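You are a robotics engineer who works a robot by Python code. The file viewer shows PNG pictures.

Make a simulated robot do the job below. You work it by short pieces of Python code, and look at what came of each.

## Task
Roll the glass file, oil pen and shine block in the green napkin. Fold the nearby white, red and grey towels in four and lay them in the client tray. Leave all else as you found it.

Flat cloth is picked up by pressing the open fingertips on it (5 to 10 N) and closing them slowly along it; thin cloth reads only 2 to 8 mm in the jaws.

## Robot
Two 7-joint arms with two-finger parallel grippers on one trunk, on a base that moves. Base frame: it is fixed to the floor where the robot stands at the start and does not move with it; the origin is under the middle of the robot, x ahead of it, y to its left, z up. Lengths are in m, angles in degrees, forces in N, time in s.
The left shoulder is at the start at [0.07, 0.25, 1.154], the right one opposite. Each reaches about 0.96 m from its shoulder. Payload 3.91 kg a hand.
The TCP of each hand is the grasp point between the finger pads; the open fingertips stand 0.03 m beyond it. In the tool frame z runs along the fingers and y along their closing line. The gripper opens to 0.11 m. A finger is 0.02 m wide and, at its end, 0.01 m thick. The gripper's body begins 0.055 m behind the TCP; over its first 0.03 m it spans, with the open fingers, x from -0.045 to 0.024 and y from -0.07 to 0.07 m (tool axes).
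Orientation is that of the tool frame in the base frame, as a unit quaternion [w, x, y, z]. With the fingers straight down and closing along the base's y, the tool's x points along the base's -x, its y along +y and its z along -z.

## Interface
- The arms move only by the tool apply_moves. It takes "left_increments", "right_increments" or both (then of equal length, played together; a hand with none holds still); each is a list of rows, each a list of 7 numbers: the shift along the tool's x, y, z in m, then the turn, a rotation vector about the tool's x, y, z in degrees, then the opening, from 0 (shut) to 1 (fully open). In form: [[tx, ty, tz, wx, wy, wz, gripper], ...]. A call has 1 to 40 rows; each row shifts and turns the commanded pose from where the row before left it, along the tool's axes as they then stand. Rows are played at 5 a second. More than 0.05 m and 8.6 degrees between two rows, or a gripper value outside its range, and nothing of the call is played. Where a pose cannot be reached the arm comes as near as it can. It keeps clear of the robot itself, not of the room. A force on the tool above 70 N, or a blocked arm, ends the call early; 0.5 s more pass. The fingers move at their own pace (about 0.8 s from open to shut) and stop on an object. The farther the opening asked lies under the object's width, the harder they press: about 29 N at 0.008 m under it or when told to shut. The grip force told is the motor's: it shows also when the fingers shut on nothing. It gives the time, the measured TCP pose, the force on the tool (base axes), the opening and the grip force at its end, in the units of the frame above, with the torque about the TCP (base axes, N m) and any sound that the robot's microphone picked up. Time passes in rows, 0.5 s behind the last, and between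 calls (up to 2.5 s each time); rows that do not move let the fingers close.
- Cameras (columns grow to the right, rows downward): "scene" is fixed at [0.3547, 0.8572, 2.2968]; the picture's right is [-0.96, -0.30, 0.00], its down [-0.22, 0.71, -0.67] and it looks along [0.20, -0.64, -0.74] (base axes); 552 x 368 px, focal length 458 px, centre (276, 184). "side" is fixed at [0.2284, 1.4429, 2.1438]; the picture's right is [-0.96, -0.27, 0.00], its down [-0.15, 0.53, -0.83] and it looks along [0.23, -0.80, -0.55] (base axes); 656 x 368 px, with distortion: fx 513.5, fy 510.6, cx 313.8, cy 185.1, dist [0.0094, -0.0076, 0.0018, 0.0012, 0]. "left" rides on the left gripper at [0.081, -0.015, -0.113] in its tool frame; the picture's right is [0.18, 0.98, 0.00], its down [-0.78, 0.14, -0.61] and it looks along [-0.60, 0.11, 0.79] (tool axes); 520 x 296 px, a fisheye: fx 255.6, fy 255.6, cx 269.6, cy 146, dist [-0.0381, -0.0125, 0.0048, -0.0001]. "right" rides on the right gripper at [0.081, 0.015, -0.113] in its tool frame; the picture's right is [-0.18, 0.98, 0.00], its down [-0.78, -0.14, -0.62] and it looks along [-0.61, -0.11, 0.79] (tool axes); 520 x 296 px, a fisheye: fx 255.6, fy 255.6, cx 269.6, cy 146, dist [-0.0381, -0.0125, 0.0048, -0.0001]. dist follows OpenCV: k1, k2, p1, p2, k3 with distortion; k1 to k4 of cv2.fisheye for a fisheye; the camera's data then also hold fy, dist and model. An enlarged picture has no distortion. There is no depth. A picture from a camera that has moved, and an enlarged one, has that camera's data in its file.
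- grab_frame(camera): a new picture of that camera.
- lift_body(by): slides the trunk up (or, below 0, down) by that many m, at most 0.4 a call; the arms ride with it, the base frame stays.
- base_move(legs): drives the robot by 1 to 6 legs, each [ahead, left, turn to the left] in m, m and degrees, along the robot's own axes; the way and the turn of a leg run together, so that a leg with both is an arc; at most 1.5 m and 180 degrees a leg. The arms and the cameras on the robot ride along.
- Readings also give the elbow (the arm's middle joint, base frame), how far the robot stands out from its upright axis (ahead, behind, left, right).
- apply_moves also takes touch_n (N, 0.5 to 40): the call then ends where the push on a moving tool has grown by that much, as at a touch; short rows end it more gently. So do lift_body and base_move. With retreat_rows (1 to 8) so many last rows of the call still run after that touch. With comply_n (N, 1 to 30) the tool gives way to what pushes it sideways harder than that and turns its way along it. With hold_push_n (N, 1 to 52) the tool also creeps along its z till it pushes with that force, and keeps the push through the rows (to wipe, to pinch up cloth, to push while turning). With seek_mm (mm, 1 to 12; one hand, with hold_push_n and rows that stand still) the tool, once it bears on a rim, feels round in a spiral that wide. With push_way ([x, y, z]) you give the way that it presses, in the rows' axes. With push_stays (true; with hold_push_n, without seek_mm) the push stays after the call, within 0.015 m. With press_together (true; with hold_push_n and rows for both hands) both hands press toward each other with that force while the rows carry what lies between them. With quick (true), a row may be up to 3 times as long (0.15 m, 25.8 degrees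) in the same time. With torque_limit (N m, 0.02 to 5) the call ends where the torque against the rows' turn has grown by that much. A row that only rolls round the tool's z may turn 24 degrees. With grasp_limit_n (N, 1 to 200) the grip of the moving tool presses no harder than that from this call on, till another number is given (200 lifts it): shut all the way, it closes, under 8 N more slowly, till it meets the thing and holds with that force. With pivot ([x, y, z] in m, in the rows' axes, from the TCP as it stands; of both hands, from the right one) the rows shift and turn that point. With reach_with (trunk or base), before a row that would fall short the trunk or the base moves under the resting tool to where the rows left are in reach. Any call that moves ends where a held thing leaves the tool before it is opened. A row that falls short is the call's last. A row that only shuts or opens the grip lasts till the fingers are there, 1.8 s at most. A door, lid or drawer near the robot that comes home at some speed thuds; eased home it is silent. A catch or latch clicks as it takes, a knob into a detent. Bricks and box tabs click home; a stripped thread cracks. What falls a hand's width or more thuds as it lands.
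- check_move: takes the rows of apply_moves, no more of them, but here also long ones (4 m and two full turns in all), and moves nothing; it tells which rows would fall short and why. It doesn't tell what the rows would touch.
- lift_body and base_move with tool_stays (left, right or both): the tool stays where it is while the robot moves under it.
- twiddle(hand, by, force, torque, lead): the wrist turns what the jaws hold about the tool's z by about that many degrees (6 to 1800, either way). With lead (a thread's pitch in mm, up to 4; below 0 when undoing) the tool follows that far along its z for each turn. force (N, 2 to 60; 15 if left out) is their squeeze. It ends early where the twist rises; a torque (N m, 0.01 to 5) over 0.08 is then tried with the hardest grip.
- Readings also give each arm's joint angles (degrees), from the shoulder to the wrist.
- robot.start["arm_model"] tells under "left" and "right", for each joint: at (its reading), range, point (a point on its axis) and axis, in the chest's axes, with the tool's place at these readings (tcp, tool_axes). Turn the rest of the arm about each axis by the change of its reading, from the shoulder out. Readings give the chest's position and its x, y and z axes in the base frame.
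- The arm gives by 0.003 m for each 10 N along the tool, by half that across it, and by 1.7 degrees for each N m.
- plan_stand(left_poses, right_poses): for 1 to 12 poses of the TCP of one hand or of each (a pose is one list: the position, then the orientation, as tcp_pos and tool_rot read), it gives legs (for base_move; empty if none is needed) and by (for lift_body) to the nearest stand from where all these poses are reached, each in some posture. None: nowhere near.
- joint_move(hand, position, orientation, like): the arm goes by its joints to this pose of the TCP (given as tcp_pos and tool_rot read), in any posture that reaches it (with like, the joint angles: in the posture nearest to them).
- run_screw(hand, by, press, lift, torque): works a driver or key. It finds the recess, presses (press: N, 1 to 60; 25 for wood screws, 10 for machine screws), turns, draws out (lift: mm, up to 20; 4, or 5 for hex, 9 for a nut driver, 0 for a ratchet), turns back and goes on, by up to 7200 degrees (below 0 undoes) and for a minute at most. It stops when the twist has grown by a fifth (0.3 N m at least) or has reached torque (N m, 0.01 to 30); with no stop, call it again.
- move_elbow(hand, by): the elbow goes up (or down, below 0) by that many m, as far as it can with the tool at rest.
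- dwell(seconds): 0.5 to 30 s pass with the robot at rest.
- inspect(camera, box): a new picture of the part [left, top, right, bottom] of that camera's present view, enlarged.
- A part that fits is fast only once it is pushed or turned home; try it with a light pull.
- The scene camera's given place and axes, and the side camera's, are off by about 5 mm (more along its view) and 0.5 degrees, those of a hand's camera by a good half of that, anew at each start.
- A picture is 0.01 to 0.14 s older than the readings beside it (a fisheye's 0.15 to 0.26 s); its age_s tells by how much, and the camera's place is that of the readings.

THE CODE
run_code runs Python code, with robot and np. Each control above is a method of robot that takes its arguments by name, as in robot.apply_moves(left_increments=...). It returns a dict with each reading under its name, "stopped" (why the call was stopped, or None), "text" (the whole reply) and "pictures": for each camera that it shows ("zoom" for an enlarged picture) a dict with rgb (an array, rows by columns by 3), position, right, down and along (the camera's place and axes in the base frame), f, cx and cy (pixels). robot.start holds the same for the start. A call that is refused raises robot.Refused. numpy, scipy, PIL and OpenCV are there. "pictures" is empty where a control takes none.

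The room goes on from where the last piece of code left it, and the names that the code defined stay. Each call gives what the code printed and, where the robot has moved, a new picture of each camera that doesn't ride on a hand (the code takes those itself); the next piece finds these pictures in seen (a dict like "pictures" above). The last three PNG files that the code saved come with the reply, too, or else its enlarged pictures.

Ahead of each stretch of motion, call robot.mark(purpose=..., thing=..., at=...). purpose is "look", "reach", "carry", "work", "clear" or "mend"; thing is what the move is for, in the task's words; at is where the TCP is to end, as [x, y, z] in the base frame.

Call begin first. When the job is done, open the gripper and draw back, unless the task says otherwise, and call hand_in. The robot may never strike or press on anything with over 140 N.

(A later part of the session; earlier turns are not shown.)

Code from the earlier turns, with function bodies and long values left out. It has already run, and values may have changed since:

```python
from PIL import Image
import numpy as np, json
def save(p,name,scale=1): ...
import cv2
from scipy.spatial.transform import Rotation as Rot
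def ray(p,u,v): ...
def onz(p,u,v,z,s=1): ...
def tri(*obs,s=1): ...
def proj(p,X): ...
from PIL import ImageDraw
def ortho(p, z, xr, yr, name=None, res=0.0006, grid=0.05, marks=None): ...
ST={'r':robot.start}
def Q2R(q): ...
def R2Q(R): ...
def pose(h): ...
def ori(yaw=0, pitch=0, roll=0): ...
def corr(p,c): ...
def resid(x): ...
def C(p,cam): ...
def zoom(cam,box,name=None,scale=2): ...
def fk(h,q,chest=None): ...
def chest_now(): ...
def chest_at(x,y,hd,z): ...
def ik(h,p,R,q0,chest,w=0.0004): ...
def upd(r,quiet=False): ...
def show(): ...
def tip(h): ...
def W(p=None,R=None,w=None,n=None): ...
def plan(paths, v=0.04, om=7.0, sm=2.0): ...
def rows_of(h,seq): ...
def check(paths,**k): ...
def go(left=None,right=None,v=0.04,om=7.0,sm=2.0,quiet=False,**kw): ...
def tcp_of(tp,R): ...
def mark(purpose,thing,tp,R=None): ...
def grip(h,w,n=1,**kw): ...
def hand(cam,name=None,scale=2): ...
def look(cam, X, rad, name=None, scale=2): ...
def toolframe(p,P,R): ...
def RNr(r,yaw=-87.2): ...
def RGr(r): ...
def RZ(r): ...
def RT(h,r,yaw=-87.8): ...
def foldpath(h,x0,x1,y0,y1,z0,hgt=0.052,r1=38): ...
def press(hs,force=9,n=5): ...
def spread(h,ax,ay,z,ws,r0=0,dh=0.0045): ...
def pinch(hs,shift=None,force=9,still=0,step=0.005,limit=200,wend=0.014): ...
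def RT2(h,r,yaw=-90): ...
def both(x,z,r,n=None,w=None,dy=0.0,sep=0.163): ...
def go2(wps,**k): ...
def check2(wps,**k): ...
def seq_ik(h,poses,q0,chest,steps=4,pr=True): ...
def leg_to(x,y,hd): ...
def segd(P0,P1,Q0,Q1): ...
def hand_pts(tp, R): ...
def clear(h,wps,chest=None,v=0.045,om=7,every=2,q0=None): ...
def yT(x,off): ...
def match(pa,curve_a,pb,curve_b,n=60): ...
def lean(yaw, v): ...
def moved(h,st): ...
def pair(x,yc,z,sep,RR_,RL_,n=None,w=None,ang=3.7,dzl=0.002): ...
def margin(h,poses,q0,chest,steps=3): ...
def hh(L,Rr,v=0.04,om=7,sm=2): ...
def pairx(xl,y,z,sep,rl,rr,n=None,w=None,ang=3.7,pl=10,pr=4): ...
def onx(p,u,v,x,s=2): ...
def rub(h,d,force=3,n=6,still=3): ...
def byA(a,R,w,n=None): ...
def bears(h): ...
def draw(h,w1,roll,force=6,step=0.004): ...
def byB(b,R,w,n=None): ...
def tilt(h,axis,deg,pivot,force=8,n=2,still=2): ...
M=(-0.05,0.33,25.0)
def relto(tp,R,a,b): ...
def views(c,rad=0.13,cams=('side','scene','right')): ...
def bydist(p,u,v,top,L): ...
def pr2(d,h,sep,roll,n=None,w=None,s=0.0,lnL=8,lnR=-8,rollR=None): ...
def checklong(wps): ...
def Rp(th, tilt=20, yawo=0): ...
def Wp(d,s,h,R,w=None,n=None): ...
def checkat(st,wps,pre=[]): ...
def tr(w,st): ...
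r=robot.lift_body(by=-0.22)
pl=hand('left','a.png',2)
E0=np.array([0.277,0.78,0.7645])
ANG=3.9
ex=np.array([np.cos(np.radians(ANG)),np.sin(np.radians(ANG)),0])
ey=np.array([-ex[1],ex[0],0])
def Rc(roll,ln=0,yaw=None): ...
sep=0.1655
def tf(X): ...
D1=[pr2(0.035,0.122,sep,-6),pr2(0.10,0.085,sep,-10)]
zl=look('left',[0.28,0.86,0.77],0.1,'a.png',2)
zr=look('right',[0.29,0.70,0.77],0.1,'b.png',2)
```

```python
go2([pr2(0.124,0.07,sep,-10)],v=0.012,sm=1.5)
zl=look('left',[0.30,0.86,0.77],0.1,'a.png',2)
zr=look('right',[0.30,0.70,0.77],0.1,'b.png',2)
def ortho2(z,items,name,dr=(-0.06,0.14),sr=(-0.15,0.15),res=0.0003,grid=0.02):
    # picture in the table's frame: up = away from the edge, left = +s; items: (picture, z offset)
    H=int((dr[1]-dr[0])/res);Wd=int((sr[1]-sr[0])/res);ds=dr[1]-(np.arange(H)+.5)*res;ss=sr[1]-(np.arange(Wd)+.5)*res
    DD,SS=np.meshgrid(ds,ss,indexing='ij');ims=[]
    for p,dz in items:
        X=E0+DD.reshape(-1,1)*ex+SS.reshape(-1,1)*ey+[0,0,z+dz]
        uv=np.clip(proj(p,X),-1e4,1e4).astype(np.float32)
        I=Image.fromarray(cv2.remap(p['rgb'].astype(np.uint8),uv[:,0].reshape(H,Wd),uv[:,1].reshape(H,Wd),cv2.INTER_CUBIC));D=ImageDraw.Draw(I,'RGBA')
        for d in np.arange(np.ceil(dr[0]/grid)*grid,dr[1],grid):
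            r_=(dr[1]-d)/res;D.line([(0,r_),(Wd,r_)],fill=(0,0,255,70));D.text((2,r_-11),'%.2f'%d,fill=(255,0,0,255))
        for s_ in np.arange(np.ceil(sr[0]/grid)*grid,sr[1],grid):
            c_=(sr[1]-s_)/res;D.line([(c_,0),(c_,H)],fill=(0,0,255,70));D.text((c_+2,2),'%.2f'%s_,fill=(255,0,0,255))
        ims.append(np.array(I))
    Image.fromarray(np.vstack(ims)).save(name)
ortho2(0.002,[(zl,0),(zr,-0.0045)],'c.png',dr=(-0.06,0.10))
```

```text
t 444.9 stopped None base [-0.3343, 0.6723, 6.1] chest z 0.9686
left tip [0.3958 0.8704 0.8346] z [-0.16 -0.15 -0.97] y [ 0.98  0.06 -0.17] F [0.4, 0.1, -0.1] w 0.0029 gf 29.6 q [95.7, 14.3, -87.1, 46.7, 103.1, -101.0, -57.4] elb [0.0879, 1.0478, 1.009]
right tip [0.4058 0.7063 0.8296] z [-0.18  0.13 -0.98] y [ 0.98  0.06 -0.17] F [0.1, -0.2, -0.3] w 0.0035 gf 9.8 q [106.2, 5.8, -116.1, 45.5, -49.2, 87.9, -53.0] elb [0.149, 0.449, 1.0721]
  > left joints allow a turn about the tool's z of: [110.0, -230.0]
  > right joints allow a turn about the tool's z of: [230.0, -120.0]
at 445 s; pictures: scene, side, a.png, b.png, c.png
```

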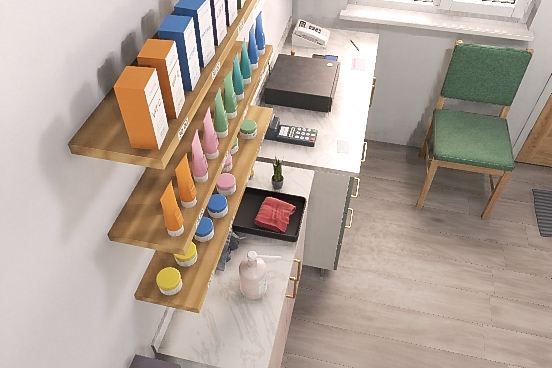

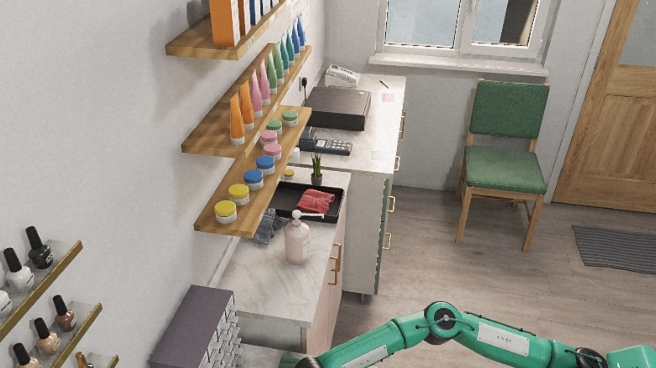

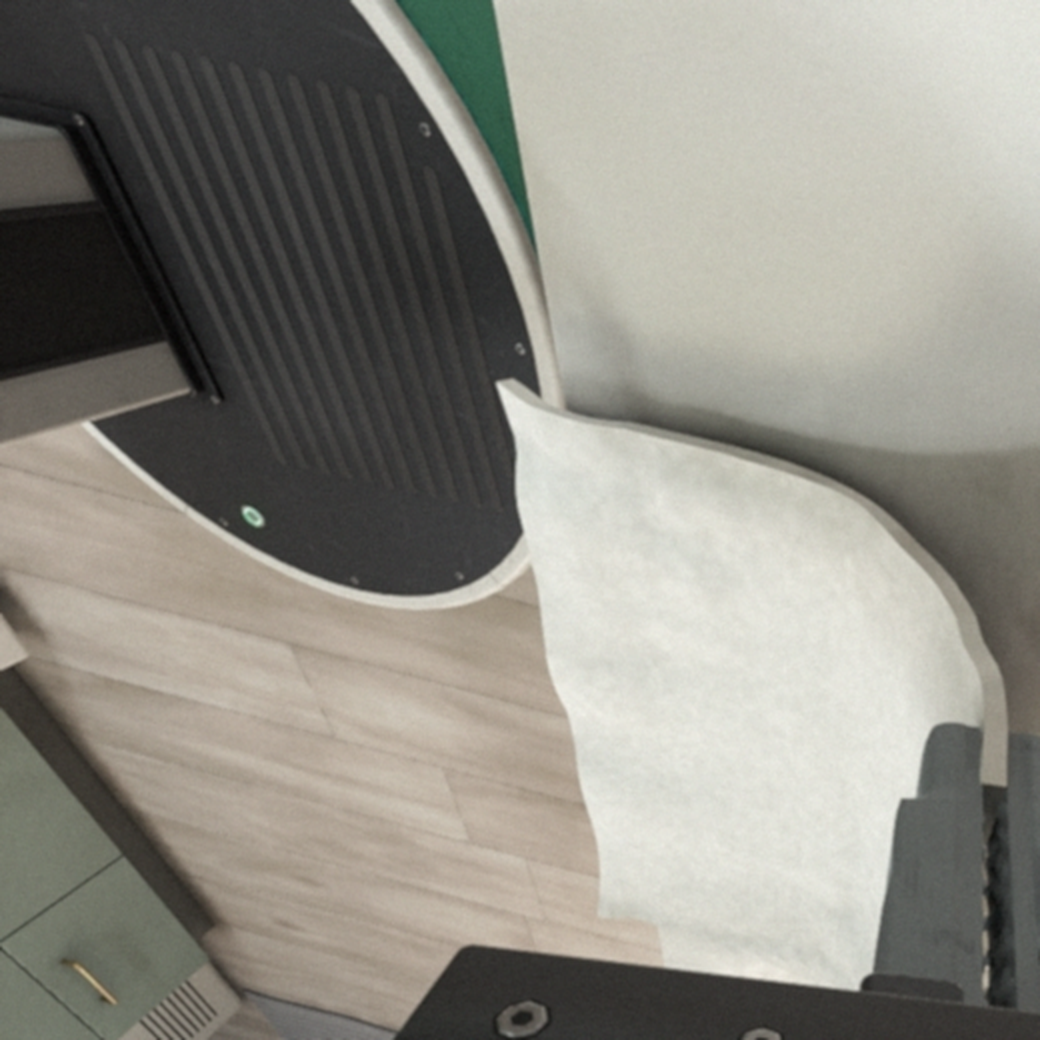

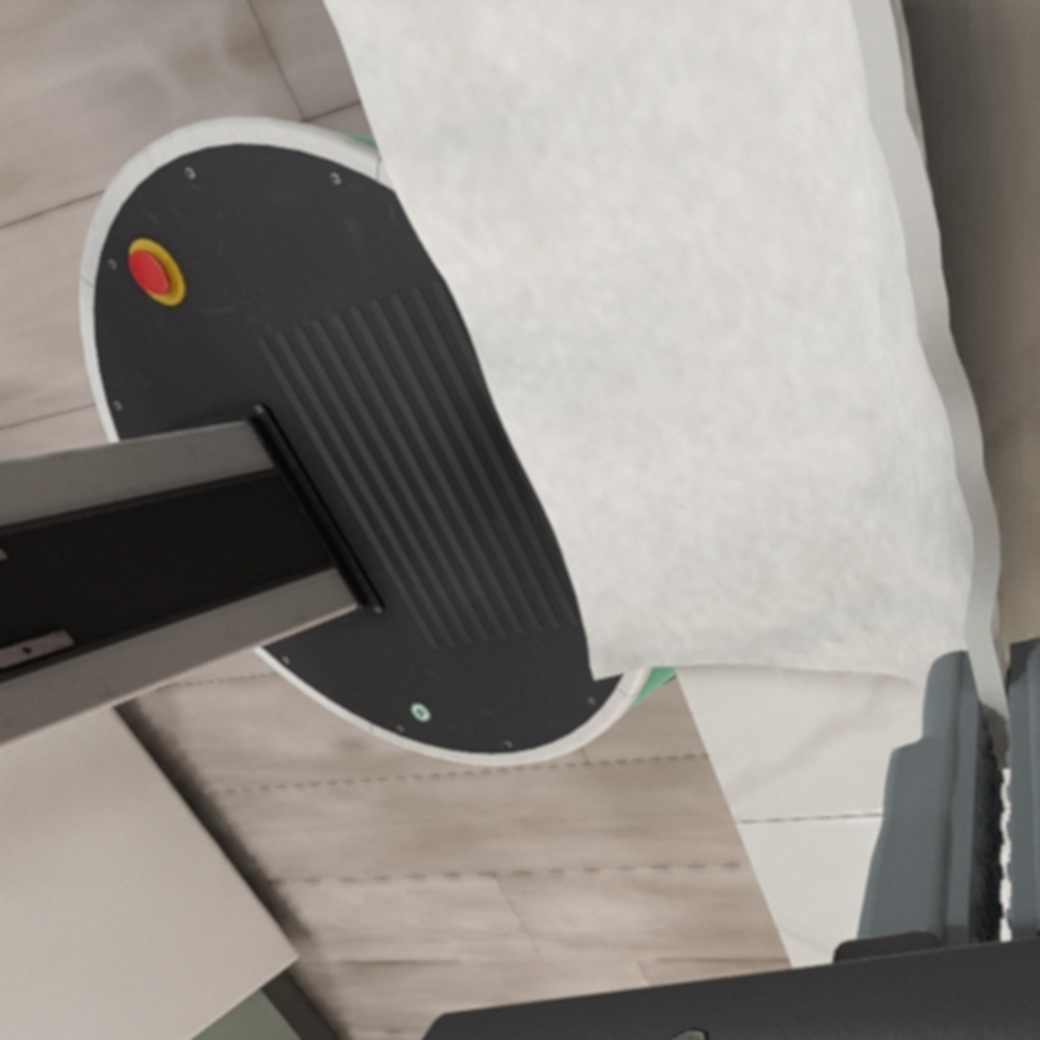

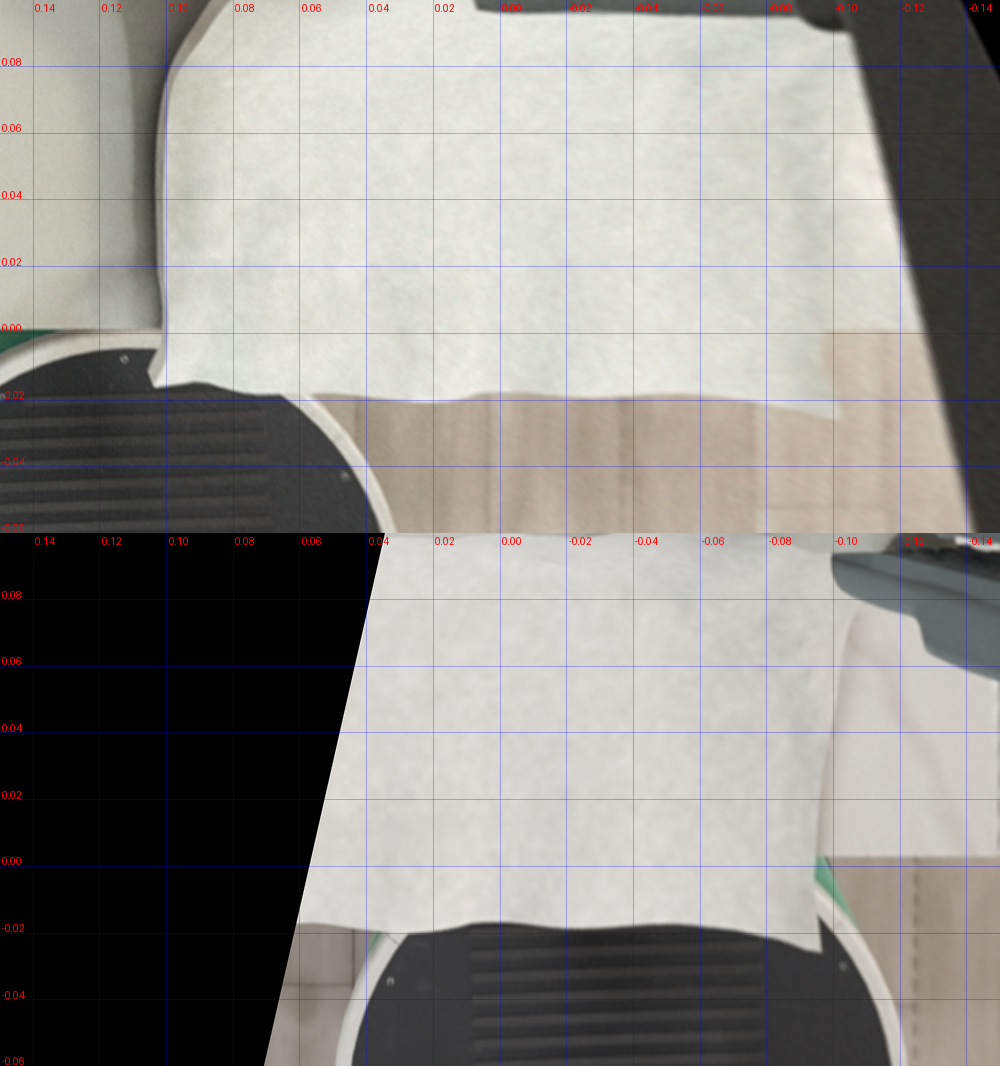

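```python
F1=[pr2(0.082,0.075,sep,12,s=0.001),pr2(0.03,0.058,sep,36,s=0.002),pr2(0.002,0.028,sep,52,s=0.002)]
check2(F1,v=0.018)
mark('mend','white towel',F1[-1][0]['p'],F1[-1][0]['R'])
go2(F1,v=0.018,om=6)
zl=look('left',[0.30,0.85,0.77],0.09,'a.png',2)
zr=look('right',[0.31,0.70,0.77],0.09,'b.png',2)
ortho2(0.002,[(zl,0),(zr,-0.0045)],'c.png',dr=(-0.06,0.10))
```

```text
11 rows: every row is in reach
t 448.0 stopped None base [-0.3343, 0.6723, 6.1] chest z 0.9681
left tip [0.2728 0.8643 0.7932] z [ 0.78 -0.08 -0.62] y [0.62 0.04 0.78] F [1.0, -0.2, -0.1] w 0.0029 gf 28.5 q [90.5, 45.5, -97.0, 124.9, 34.8, -68.8, -3.6] elb [-0.0269, 1.2289, 0.9682]
right tip [0.2839 0.6992 0.7882] z [ 0.77  0.19 -0.61] y [0.62 0.04 0.78] F [0.3, 0.4, 0.3] w 0.0035 gf 9.2 q [118.4, 18.8, -127.9, 120.4, -139.4, 62.2, 32.3] elb [0.116, 0.354, 1.14]
  > left joints allow a turn about the tool's z of: [210.0, -260.0]
  > right joints allow a turn about the tool's z of: [190.0, -220.0]
at 448 s; pictures: scene, side, a.png, b.png, c.png
```

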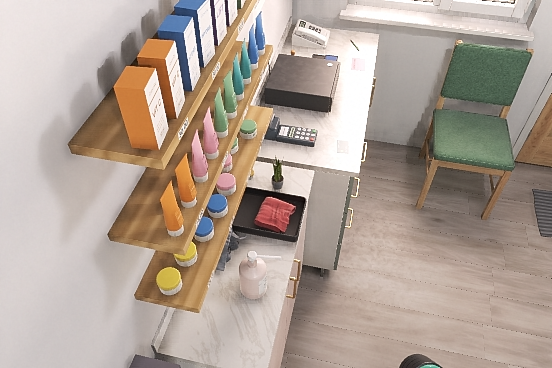

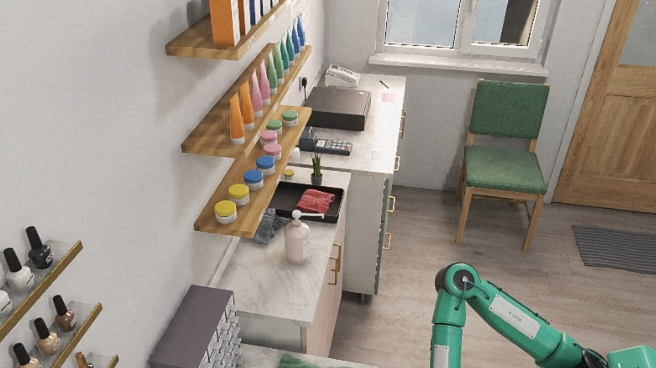

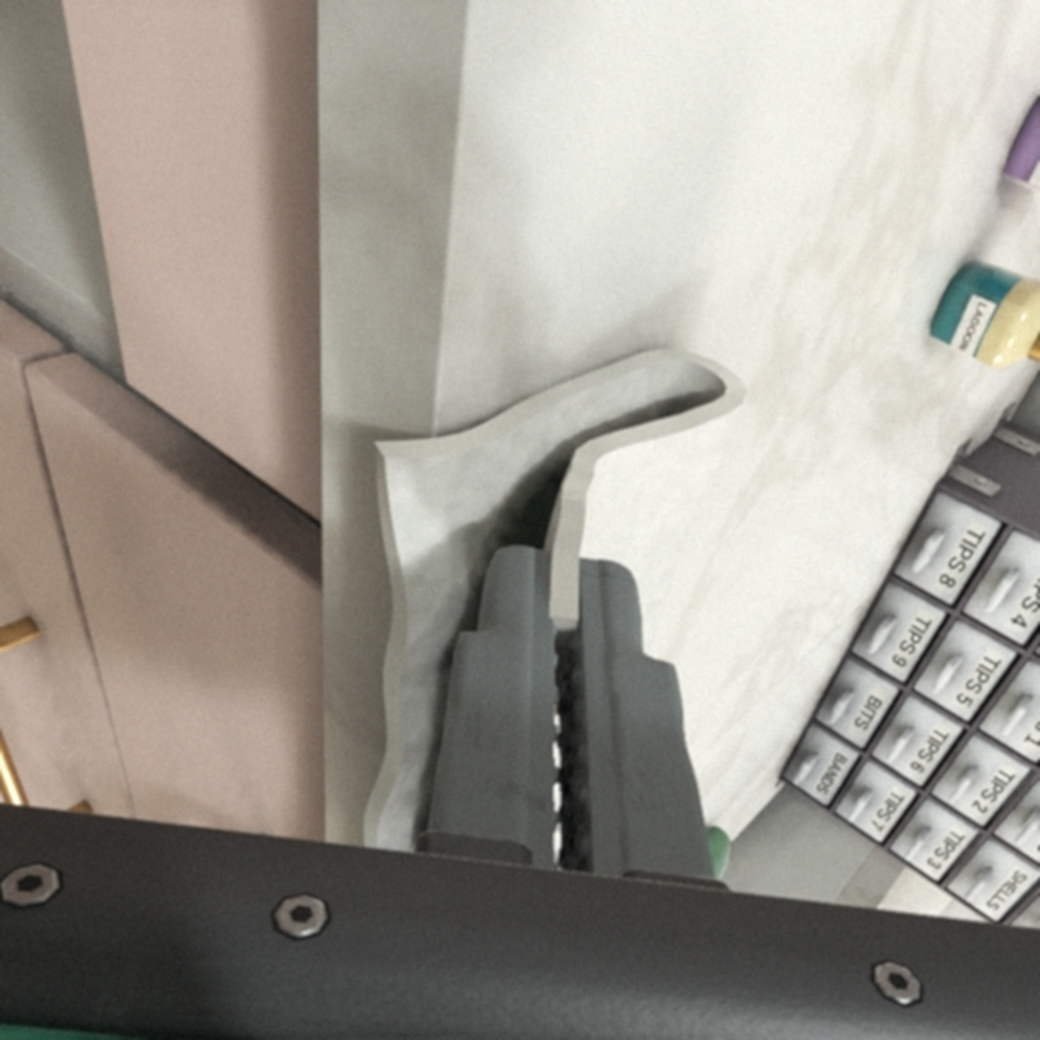

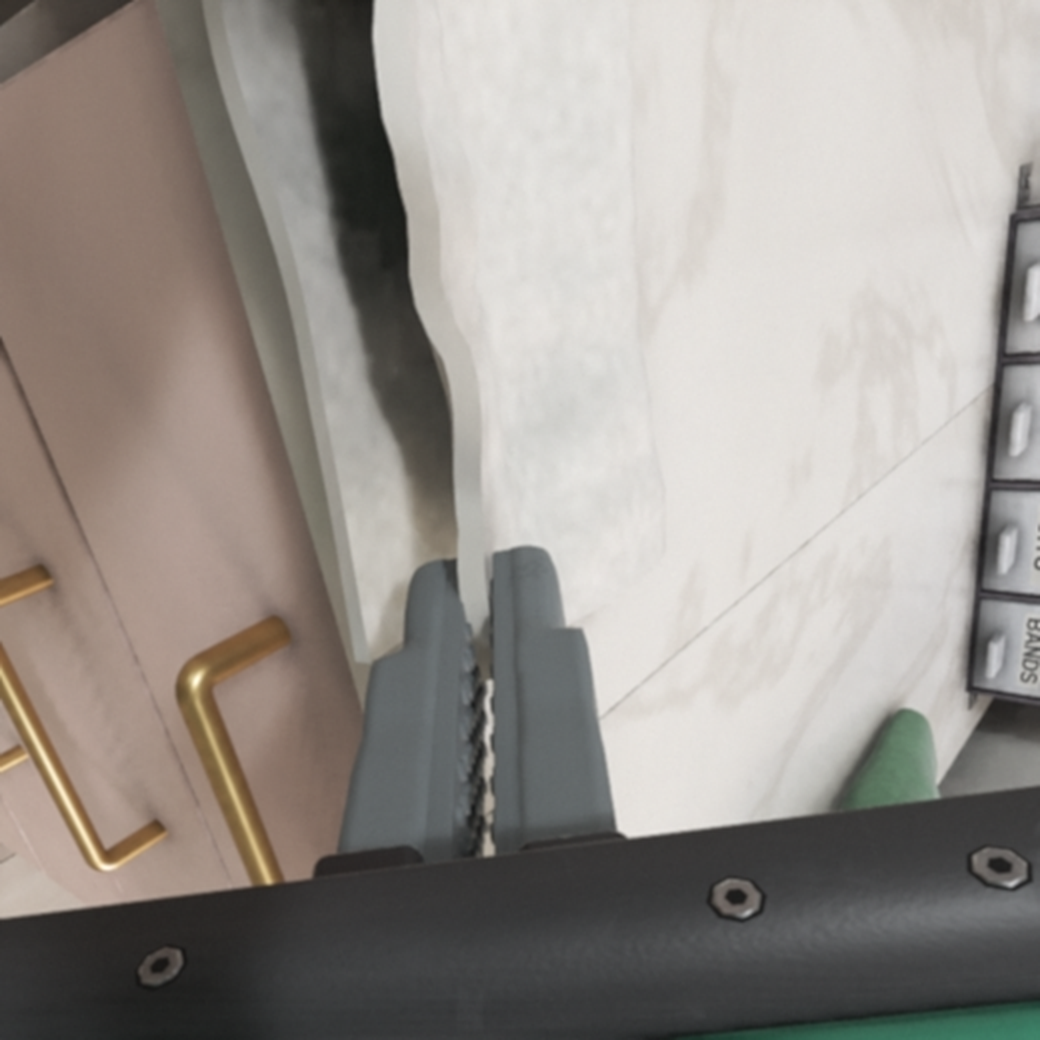

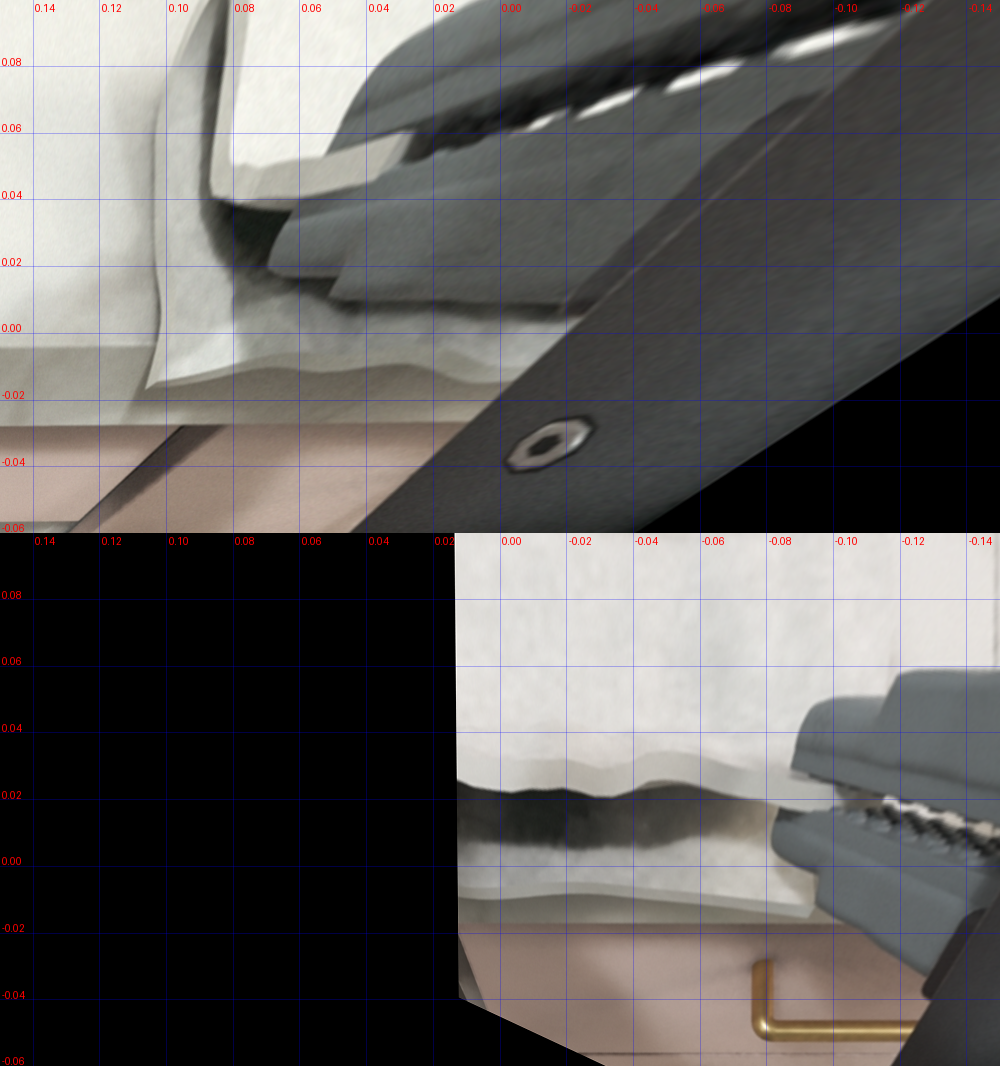

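```python
def Wp(d,s,h,R,w=None,n=None,dz=0): return W(E0+ex*d+ey*s+[0,0,h+dz],R,w,n)
DZR=-0.0045
RL1,RR1=Rc(54,8),Rc(54,-8)
a=Wp(0.0055,0.0855,0.0165,RL1,n=2);b=Wp(0.002,-0.080,0.0165,RR1,n=2,dz=DZR)
def rel(w,v,wd=None,n=None,R=None): return W(w['p']+w['R'].apply(v),R or w['R'],wd,n)
go2([(a,b)],sm=1.5,quiet=True)
mark('clear','white towel',rel(a,[0,0.006,-0.06])['p'],RL1)
go2([(rel(a,[0,0.007,0],0.018,4),rel(b,[0,0.007,0],0.018,4)),(rel(a,[0,0.006,-0.028],0.02,4),rel(b,[0,0.006,-0.028],0.02,4)),
     (Wp(-0.05,0.088,0.028,Rc(64,4),0.034),Wp(-0.055,-0.10,0.06,Rc(50,-10),0.03,dz=DZR))],v=0.02,sm=1.5)
zl=look('left',[0.29,0.84,0.77],0.09,'a.png',2)
zr=look('right',[0.31,0.72,0.77],0.09,'b.png',2)
ortho2(0.004,[(zl,0),(zr,-0.0045)],'c.png',dr=(-0.06,0.10))
```

```text
t 456.9 stopped None base [-0.3343, 0.6723, 6.1] chest z 0.9681
left tip [0.2213 0.8647 0.7939] z [ 0.9  -0.01 -0.44] y [0.44 0.03 0.9 ] F [0.9, 0.3, 0.0] w 0.0325 gf 0.1 q [85.5, 45.7, -100.4, 136.0, 13.1, -82.0, 6.0] elb [-0.0301, 1.23, 0.942]
right tip [0.2293 0.6763 0.8198] z [ 0.74  0.23 -0.63] y [0.64 0.04 0.76] F [0.3, 0.3, 0.3] w 0.0283 gf 0.0 q [124.0, 23.7, -126.2, 130.6, -135.9, 63.3, 32.9] elb [0.0922, 0.3187, 1.1671]
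  > left joints allow a turn about the tool's z of: [220.0, -260.0]
  > right joints allow a turn about the tool's z of: [200.0, -230.0]
at 457 s; pictures: scene, side, a.png, b.png, c.png
```

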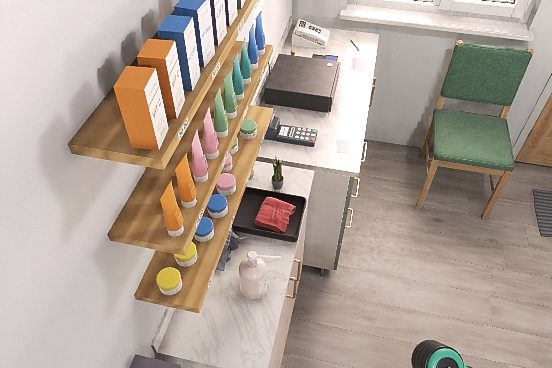

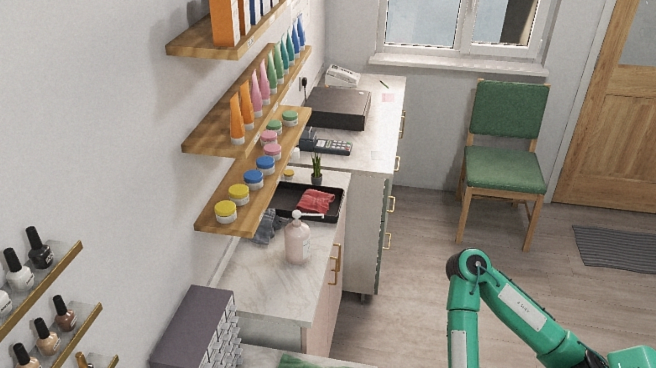

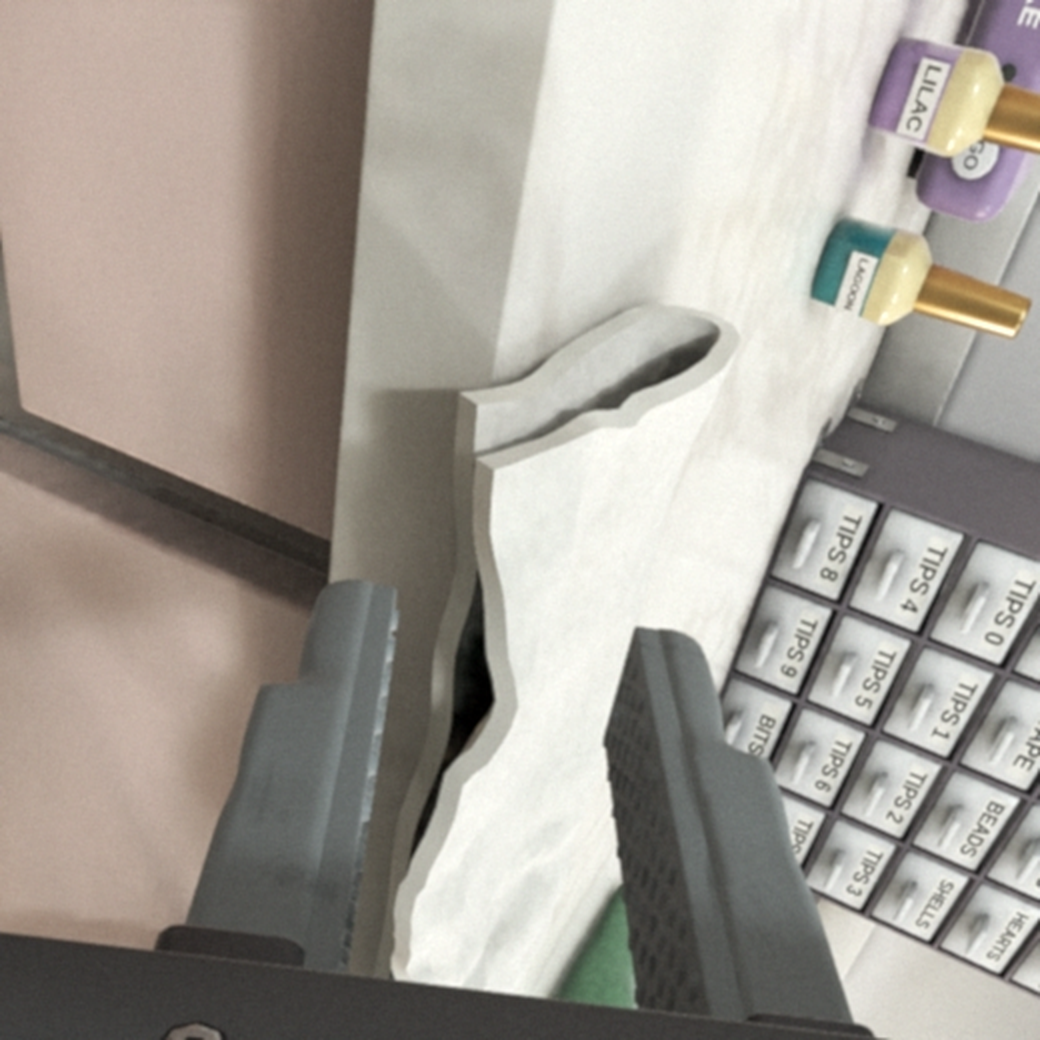

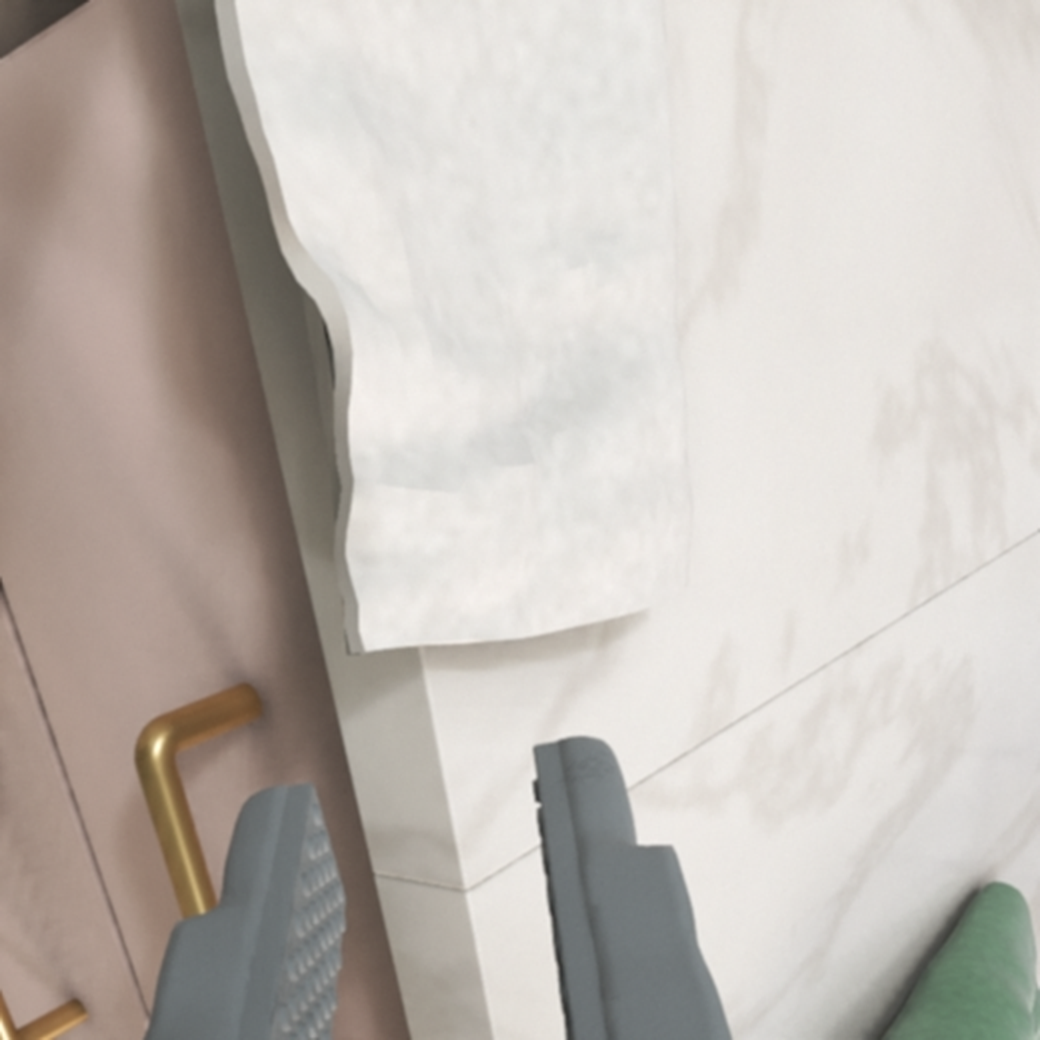

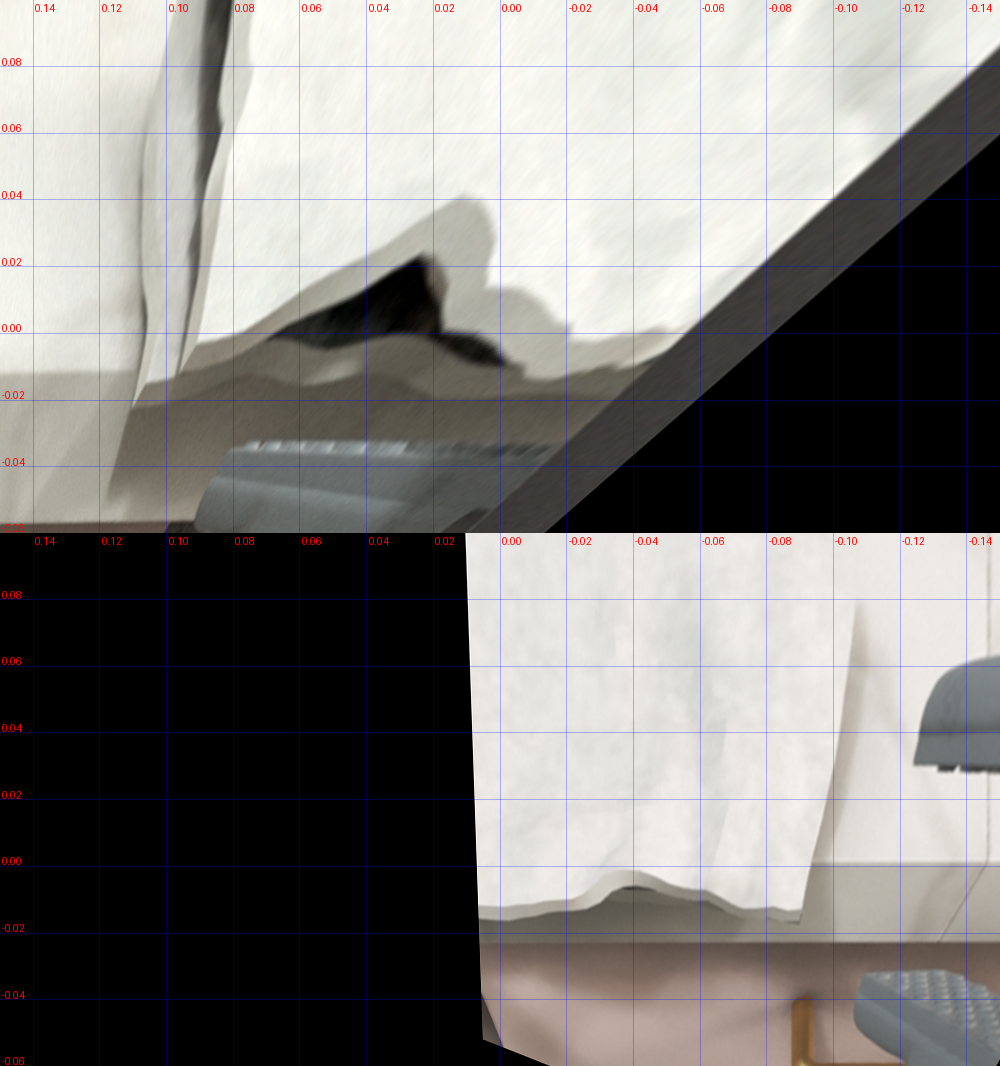

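```python
here=ST['r']['robot x, y, heading'];chz=ST['r']['chest position'][2]
pk,Rk=relto((0.43,0.10,1.05),ori(-85,-38,6),M,here);pk[2]+=chz-1.189;print(pk)
Rg=Rp(0,18)
sL=0.082
L=[Wp(-0.032,sL+0.002,0.003,Rg,0.032,4),Wp(-0.003,sL,0.003,Rg,0.032,4),W(n=1),W(n=4)]
Rr=[Wp(-0.075,-0.18,0.07,Rc(35,-18),0.04),Wp(-0.12,-0.30,0.075,ori(-95,-28,18)),W(n=1),W(pk,Rk)]
check({'left':L,'right':Rr});clear('right',Rr)
```

```text
[0.0453 0.2992 0.8291]
17 rows: every row is in reach
end q [ 140.  121. -115.  133.  -69.   90.  -44.] joint margin 8.0
   nozzle (np.float64(0.468), 'upper', 0, array([0.087, 0.305, 1.167]))
   lotion (np.float64(0.506), 'hand', 8, array([-0.14 ,  0.044,  1.016]))
   shelf (np.float64(0.552), 'hand', 6, array([-0.084,  0.076,  1.079]))
   plant (np.float64(0.825), 'upper', 4, array([-0.025,  0.132,  1.132]))
   roll (np.float64(0.163), 'hand', 4, array([-0.025,  0.132,  1.132]))
   counter (np.float64(0.33), 'hand', 4, array([-0.025,  0.132,  1.132]))
   chest (np.float64(0.489), 'hand', 2, array([0.036, 0.214, 1.167]))
   rim (np.float64(0.586), 'hand', 12, array([-0.306,  0.061,  0.828]))
at 457 s; pictures: scene, side
```

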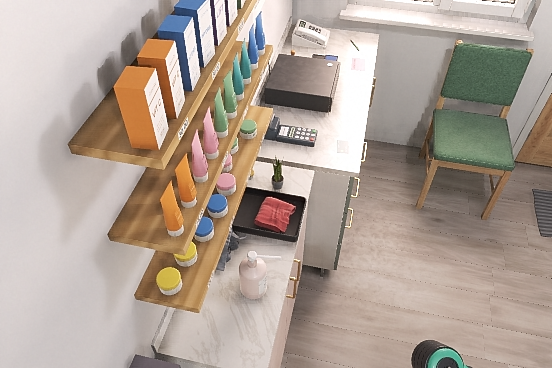

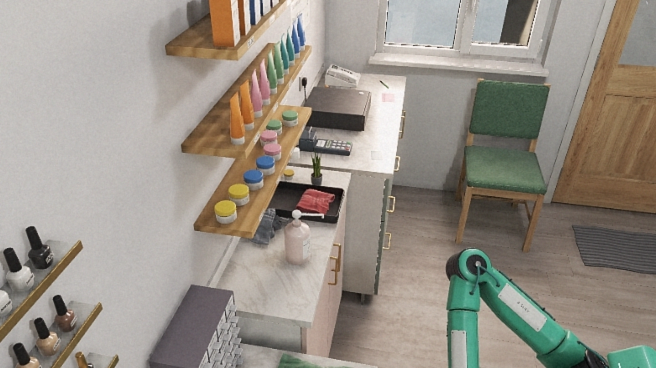

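```python
mark('mend','white towel',L[1]['p'],Rg)
go(left=L,right=Rr,v=0.04)
zl=look('left',[0.28,0.86,0.767],0.05,'a.png',2)
print(tf(tip('left')))
```

```text
t 461.5 stopped None base [-0.3343, 0.6723, 6.1] chest z 0.9681
left tip [0.2685 0.8617 0.7673] z [ 0.95  0.06 -0.31] y [0.31 0.02 0.95] F [0.5, 0.0, 0.2] w 0.0325 gf 0.1 q [80.6, 40.6, -103.1, 126.8, -0.3, -83.3, 9.4] elb [-0.0079, 1.205, 0.9119]
right tip [0.0472 0.299  0.8282] z [ 0.25  0.57 -0.78] y [ 0.95 -0.3   0.08] F [0.4, -0.2, 0.1] w 0.0403 gf 0.0 q [133.3, 119.3, -111.7, 133.0, -67.8, 86.1, -45.9] elb [-0.3241, 0.0611, 0.8399]
  > left joints allow a turn about the tool's z of: [220.0, -250.0]
  > right joints allow a turn about the tool's z of: [220.0, -130.0]
[-0.0029  0.0821  0.0028]
at 462 s; pictures: scene, side, a.png
```

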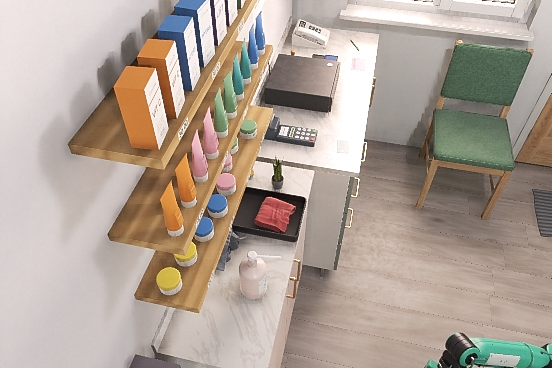

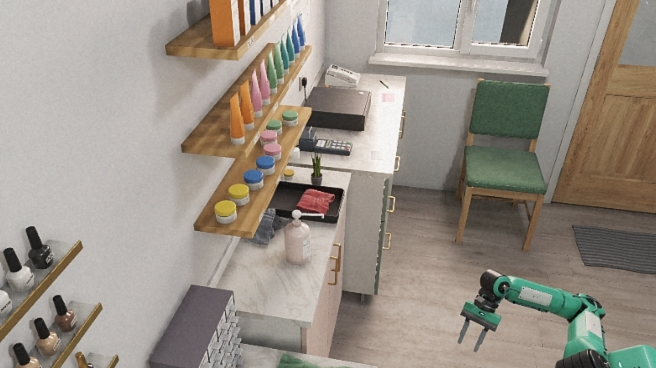

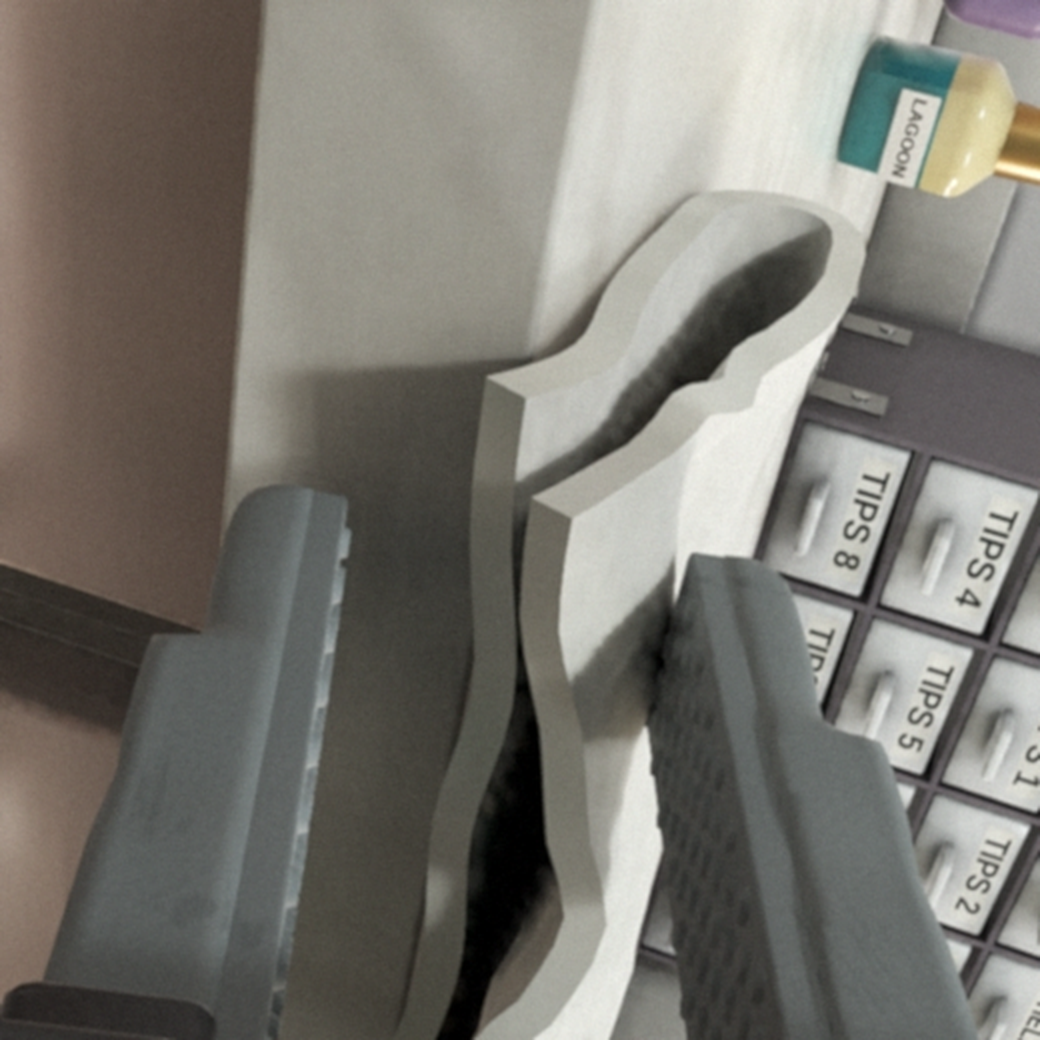

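```python
def ons(p,u,v,s_):
    o,d=ray(p,(u+0.5)/2-0.5,(v+0.5)/2-0.5);t=(s_-(o-E0)@ey)/(d@ey);return tf(o+d*t)
for s_ in(0.10,0.104,0.108): print('bottom',ons(zl,505,385,s_))
for s_ in(0.088,0.092,0.096): print('top',ons(zl,552,507,s_))
for s_ in(0.092,): print('lower finger',ons(zl,345,497,s_),'upper',ons(zl,692,560,s_))
for s_ in(0.104,0.11,0.115,0.12): print('edge',ons(zl,541,265,s_))
```

```text
bottom [ 0.0042  0.1    -0.0021]
bottom [-0.0052  0.104   0.0002]
bottom [-0.0146  0.108   0.0024]
top [0.0064 0.088  0.0047]
top [-0.0016  0.092   0.0062]
top [-0.0096  0.096   0.0078]
lower finger [-0.0126  0.092  -0.011 ] upper [-0.0032  0.092   0.0209]
edge [ 0.0282  0.104  -0.0065]
edge [ 0.0107  0.11   -0.0024]
edge [-0.0039  0.115   0.001 ]
edge [-0.0185  0.12    0.0043]
at 462 s; pictures: none, as the robot has not moved
```

```python
go(left=[Wp(0.0045,sL+0.002,0.006,Rg,None,4)],sm=1,touch_n=2.5)
zl2=look('left',[0.28,0.86,0.767],0.05,'a.png',2)
print(tf(tip('left')),ST['r']['stopped'])
```

```text
t 463.7 stopped stopped in row 5 (left hand): the force on the tool changed by as much as was asked; the commanded pose now lies on the row's line, as far along as the tool got base [-0.3343, 0.6723, 6.1] chest z 0.9691
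left tip [0.2755 0.8639 0.7701] z [ 0.95  0.06 -0.31] y [0.31 0.02 0.95] F [-1.1, -1.0, -0.3] w 0.0328 gf 0.4 q [81.5, 40.6, -103.6, 125.8, -0.1, -82.3, 9.7] elb [-0.0071, 1.205, 0.9181]
right tip [0.0472 0.2989 0.8281] z [ 0.25  0.57 -0.78] y [ 0.95 -0.3   0.08] F [0.2, -0.2, 0.0] w 0.0403 gf 0.0 q [133.2, 119.4, -111.8, 133.0, -67.9, 86.0, -46.1] elb [-0.325, 0.061, 0.8409]
  > left joints allow a turn about the tool's z of: [220.0, -250.0]
  > stopped in row 5 (left hand): the force on the tool changed by as much as was asked; the commanded pose now lies on the row's line, as far along as the tool got
[0.0042 0.0838 0.0056] stopped in row 5 (left hand): the force on the tool changed by as much as was asked; the commanded pose now lies on the row's line, as far along as the tool got
at 464 s; pictures: scene, side, a.png
```

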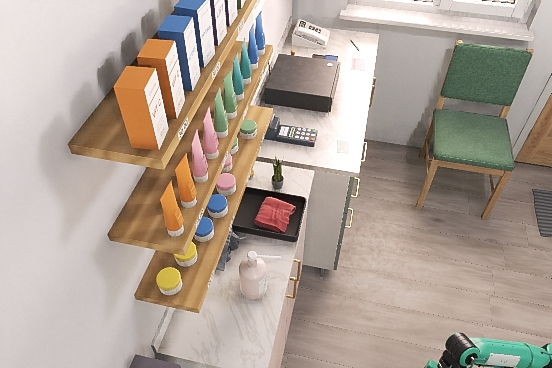

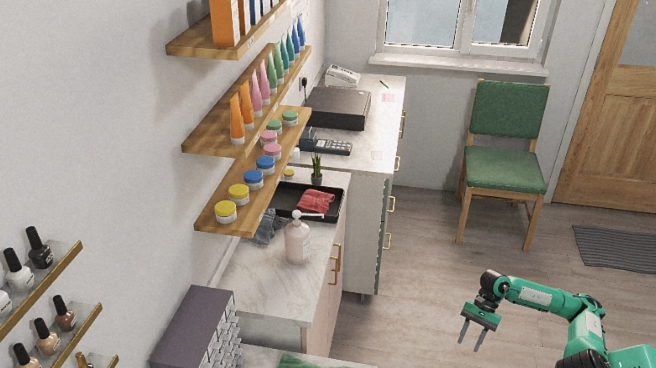

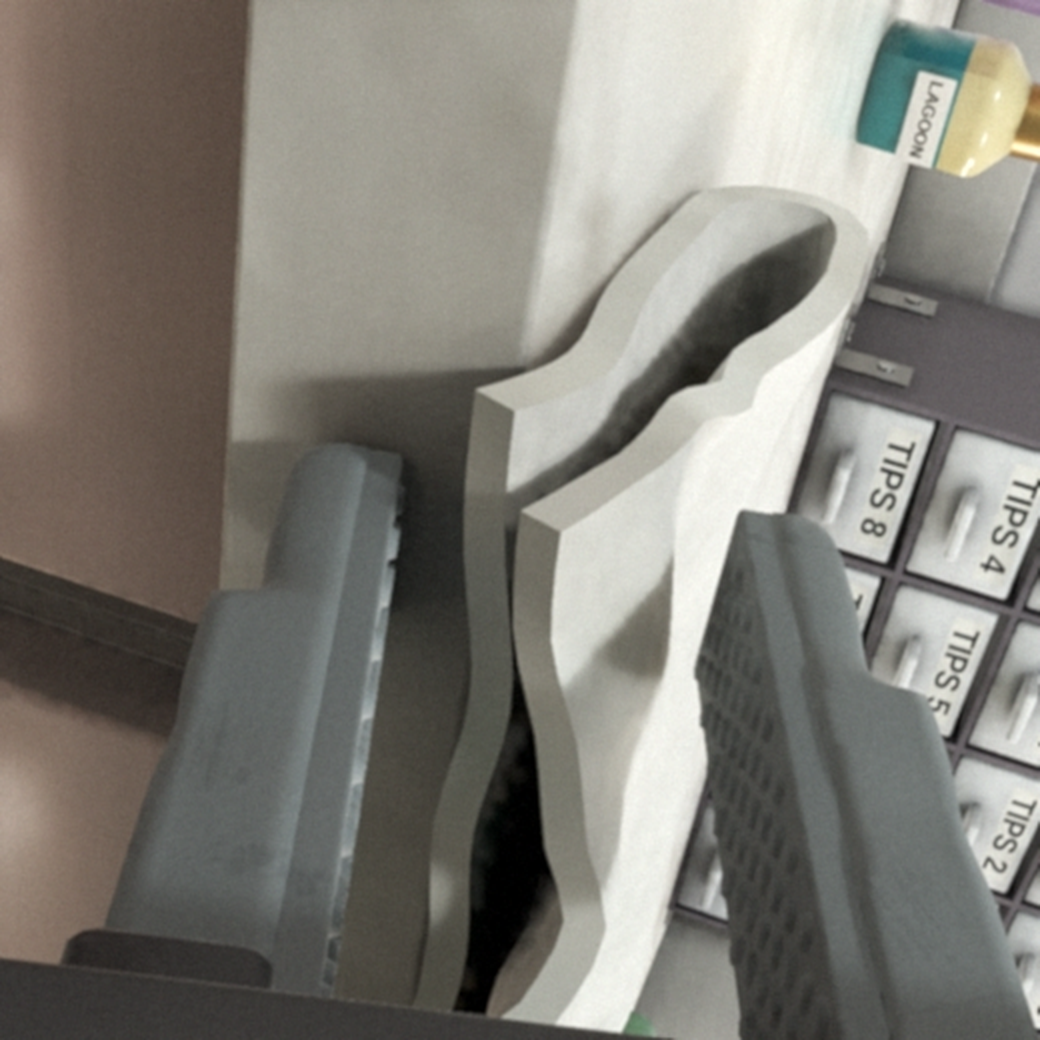

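```python
def low(d,s,h,R,w,n=None,sg=1):
    # waypoint given by the inner edge of the lower fingertip
    return W(E0+ex*d+ey*s+[0,0,h]+R.apply([0,sg*w/2,0]),R,w,n)
s0=sL+0.002
go(left=[low(-0.0025,s0,-0.006,Rg,0.032,1),low(-0.0025,s0,0.0118,Rg,0.032,3),low(0.011,s0,0.0122,Rg,0.03,4)],sm=1)
zl2=look('left',[0.28,0.86,0.777],0.05,'a.png',2)
```

```text
t 465.9 stopped None base [-0.3343, 0.6723, 6.1] chest z 0.9691
left tip [0.2875 0.8656 0.7911] z [ 0.95  0.06 -0.31] y [0.3  0.02 0.95] F [0.2, 0.3, 0.1] w 0.0295 gf 0.0 q [83.2, 40.8, -101.5, 125.1, 3.0, -81.1, 7.7] elb [-0.0071, 1.2059, 0.928]
right tip [0.0473 0.299  0.8281] z [ 0.25  0.57 -0.78] y [ 0.95 -0.3   0.08] F [0.2, -0.2, 0.0] w 0.0403 gf 0.0 q [133.2, 119.4, -111.8, 133.0, -67.9, 86.0, -46.1] elb [-0.325, 0.061, 0.8409]
  > left joints allow a turn about the tool's z of: [220.0, -250.0]
at 466 s; pictures: scene, side, a.png
```

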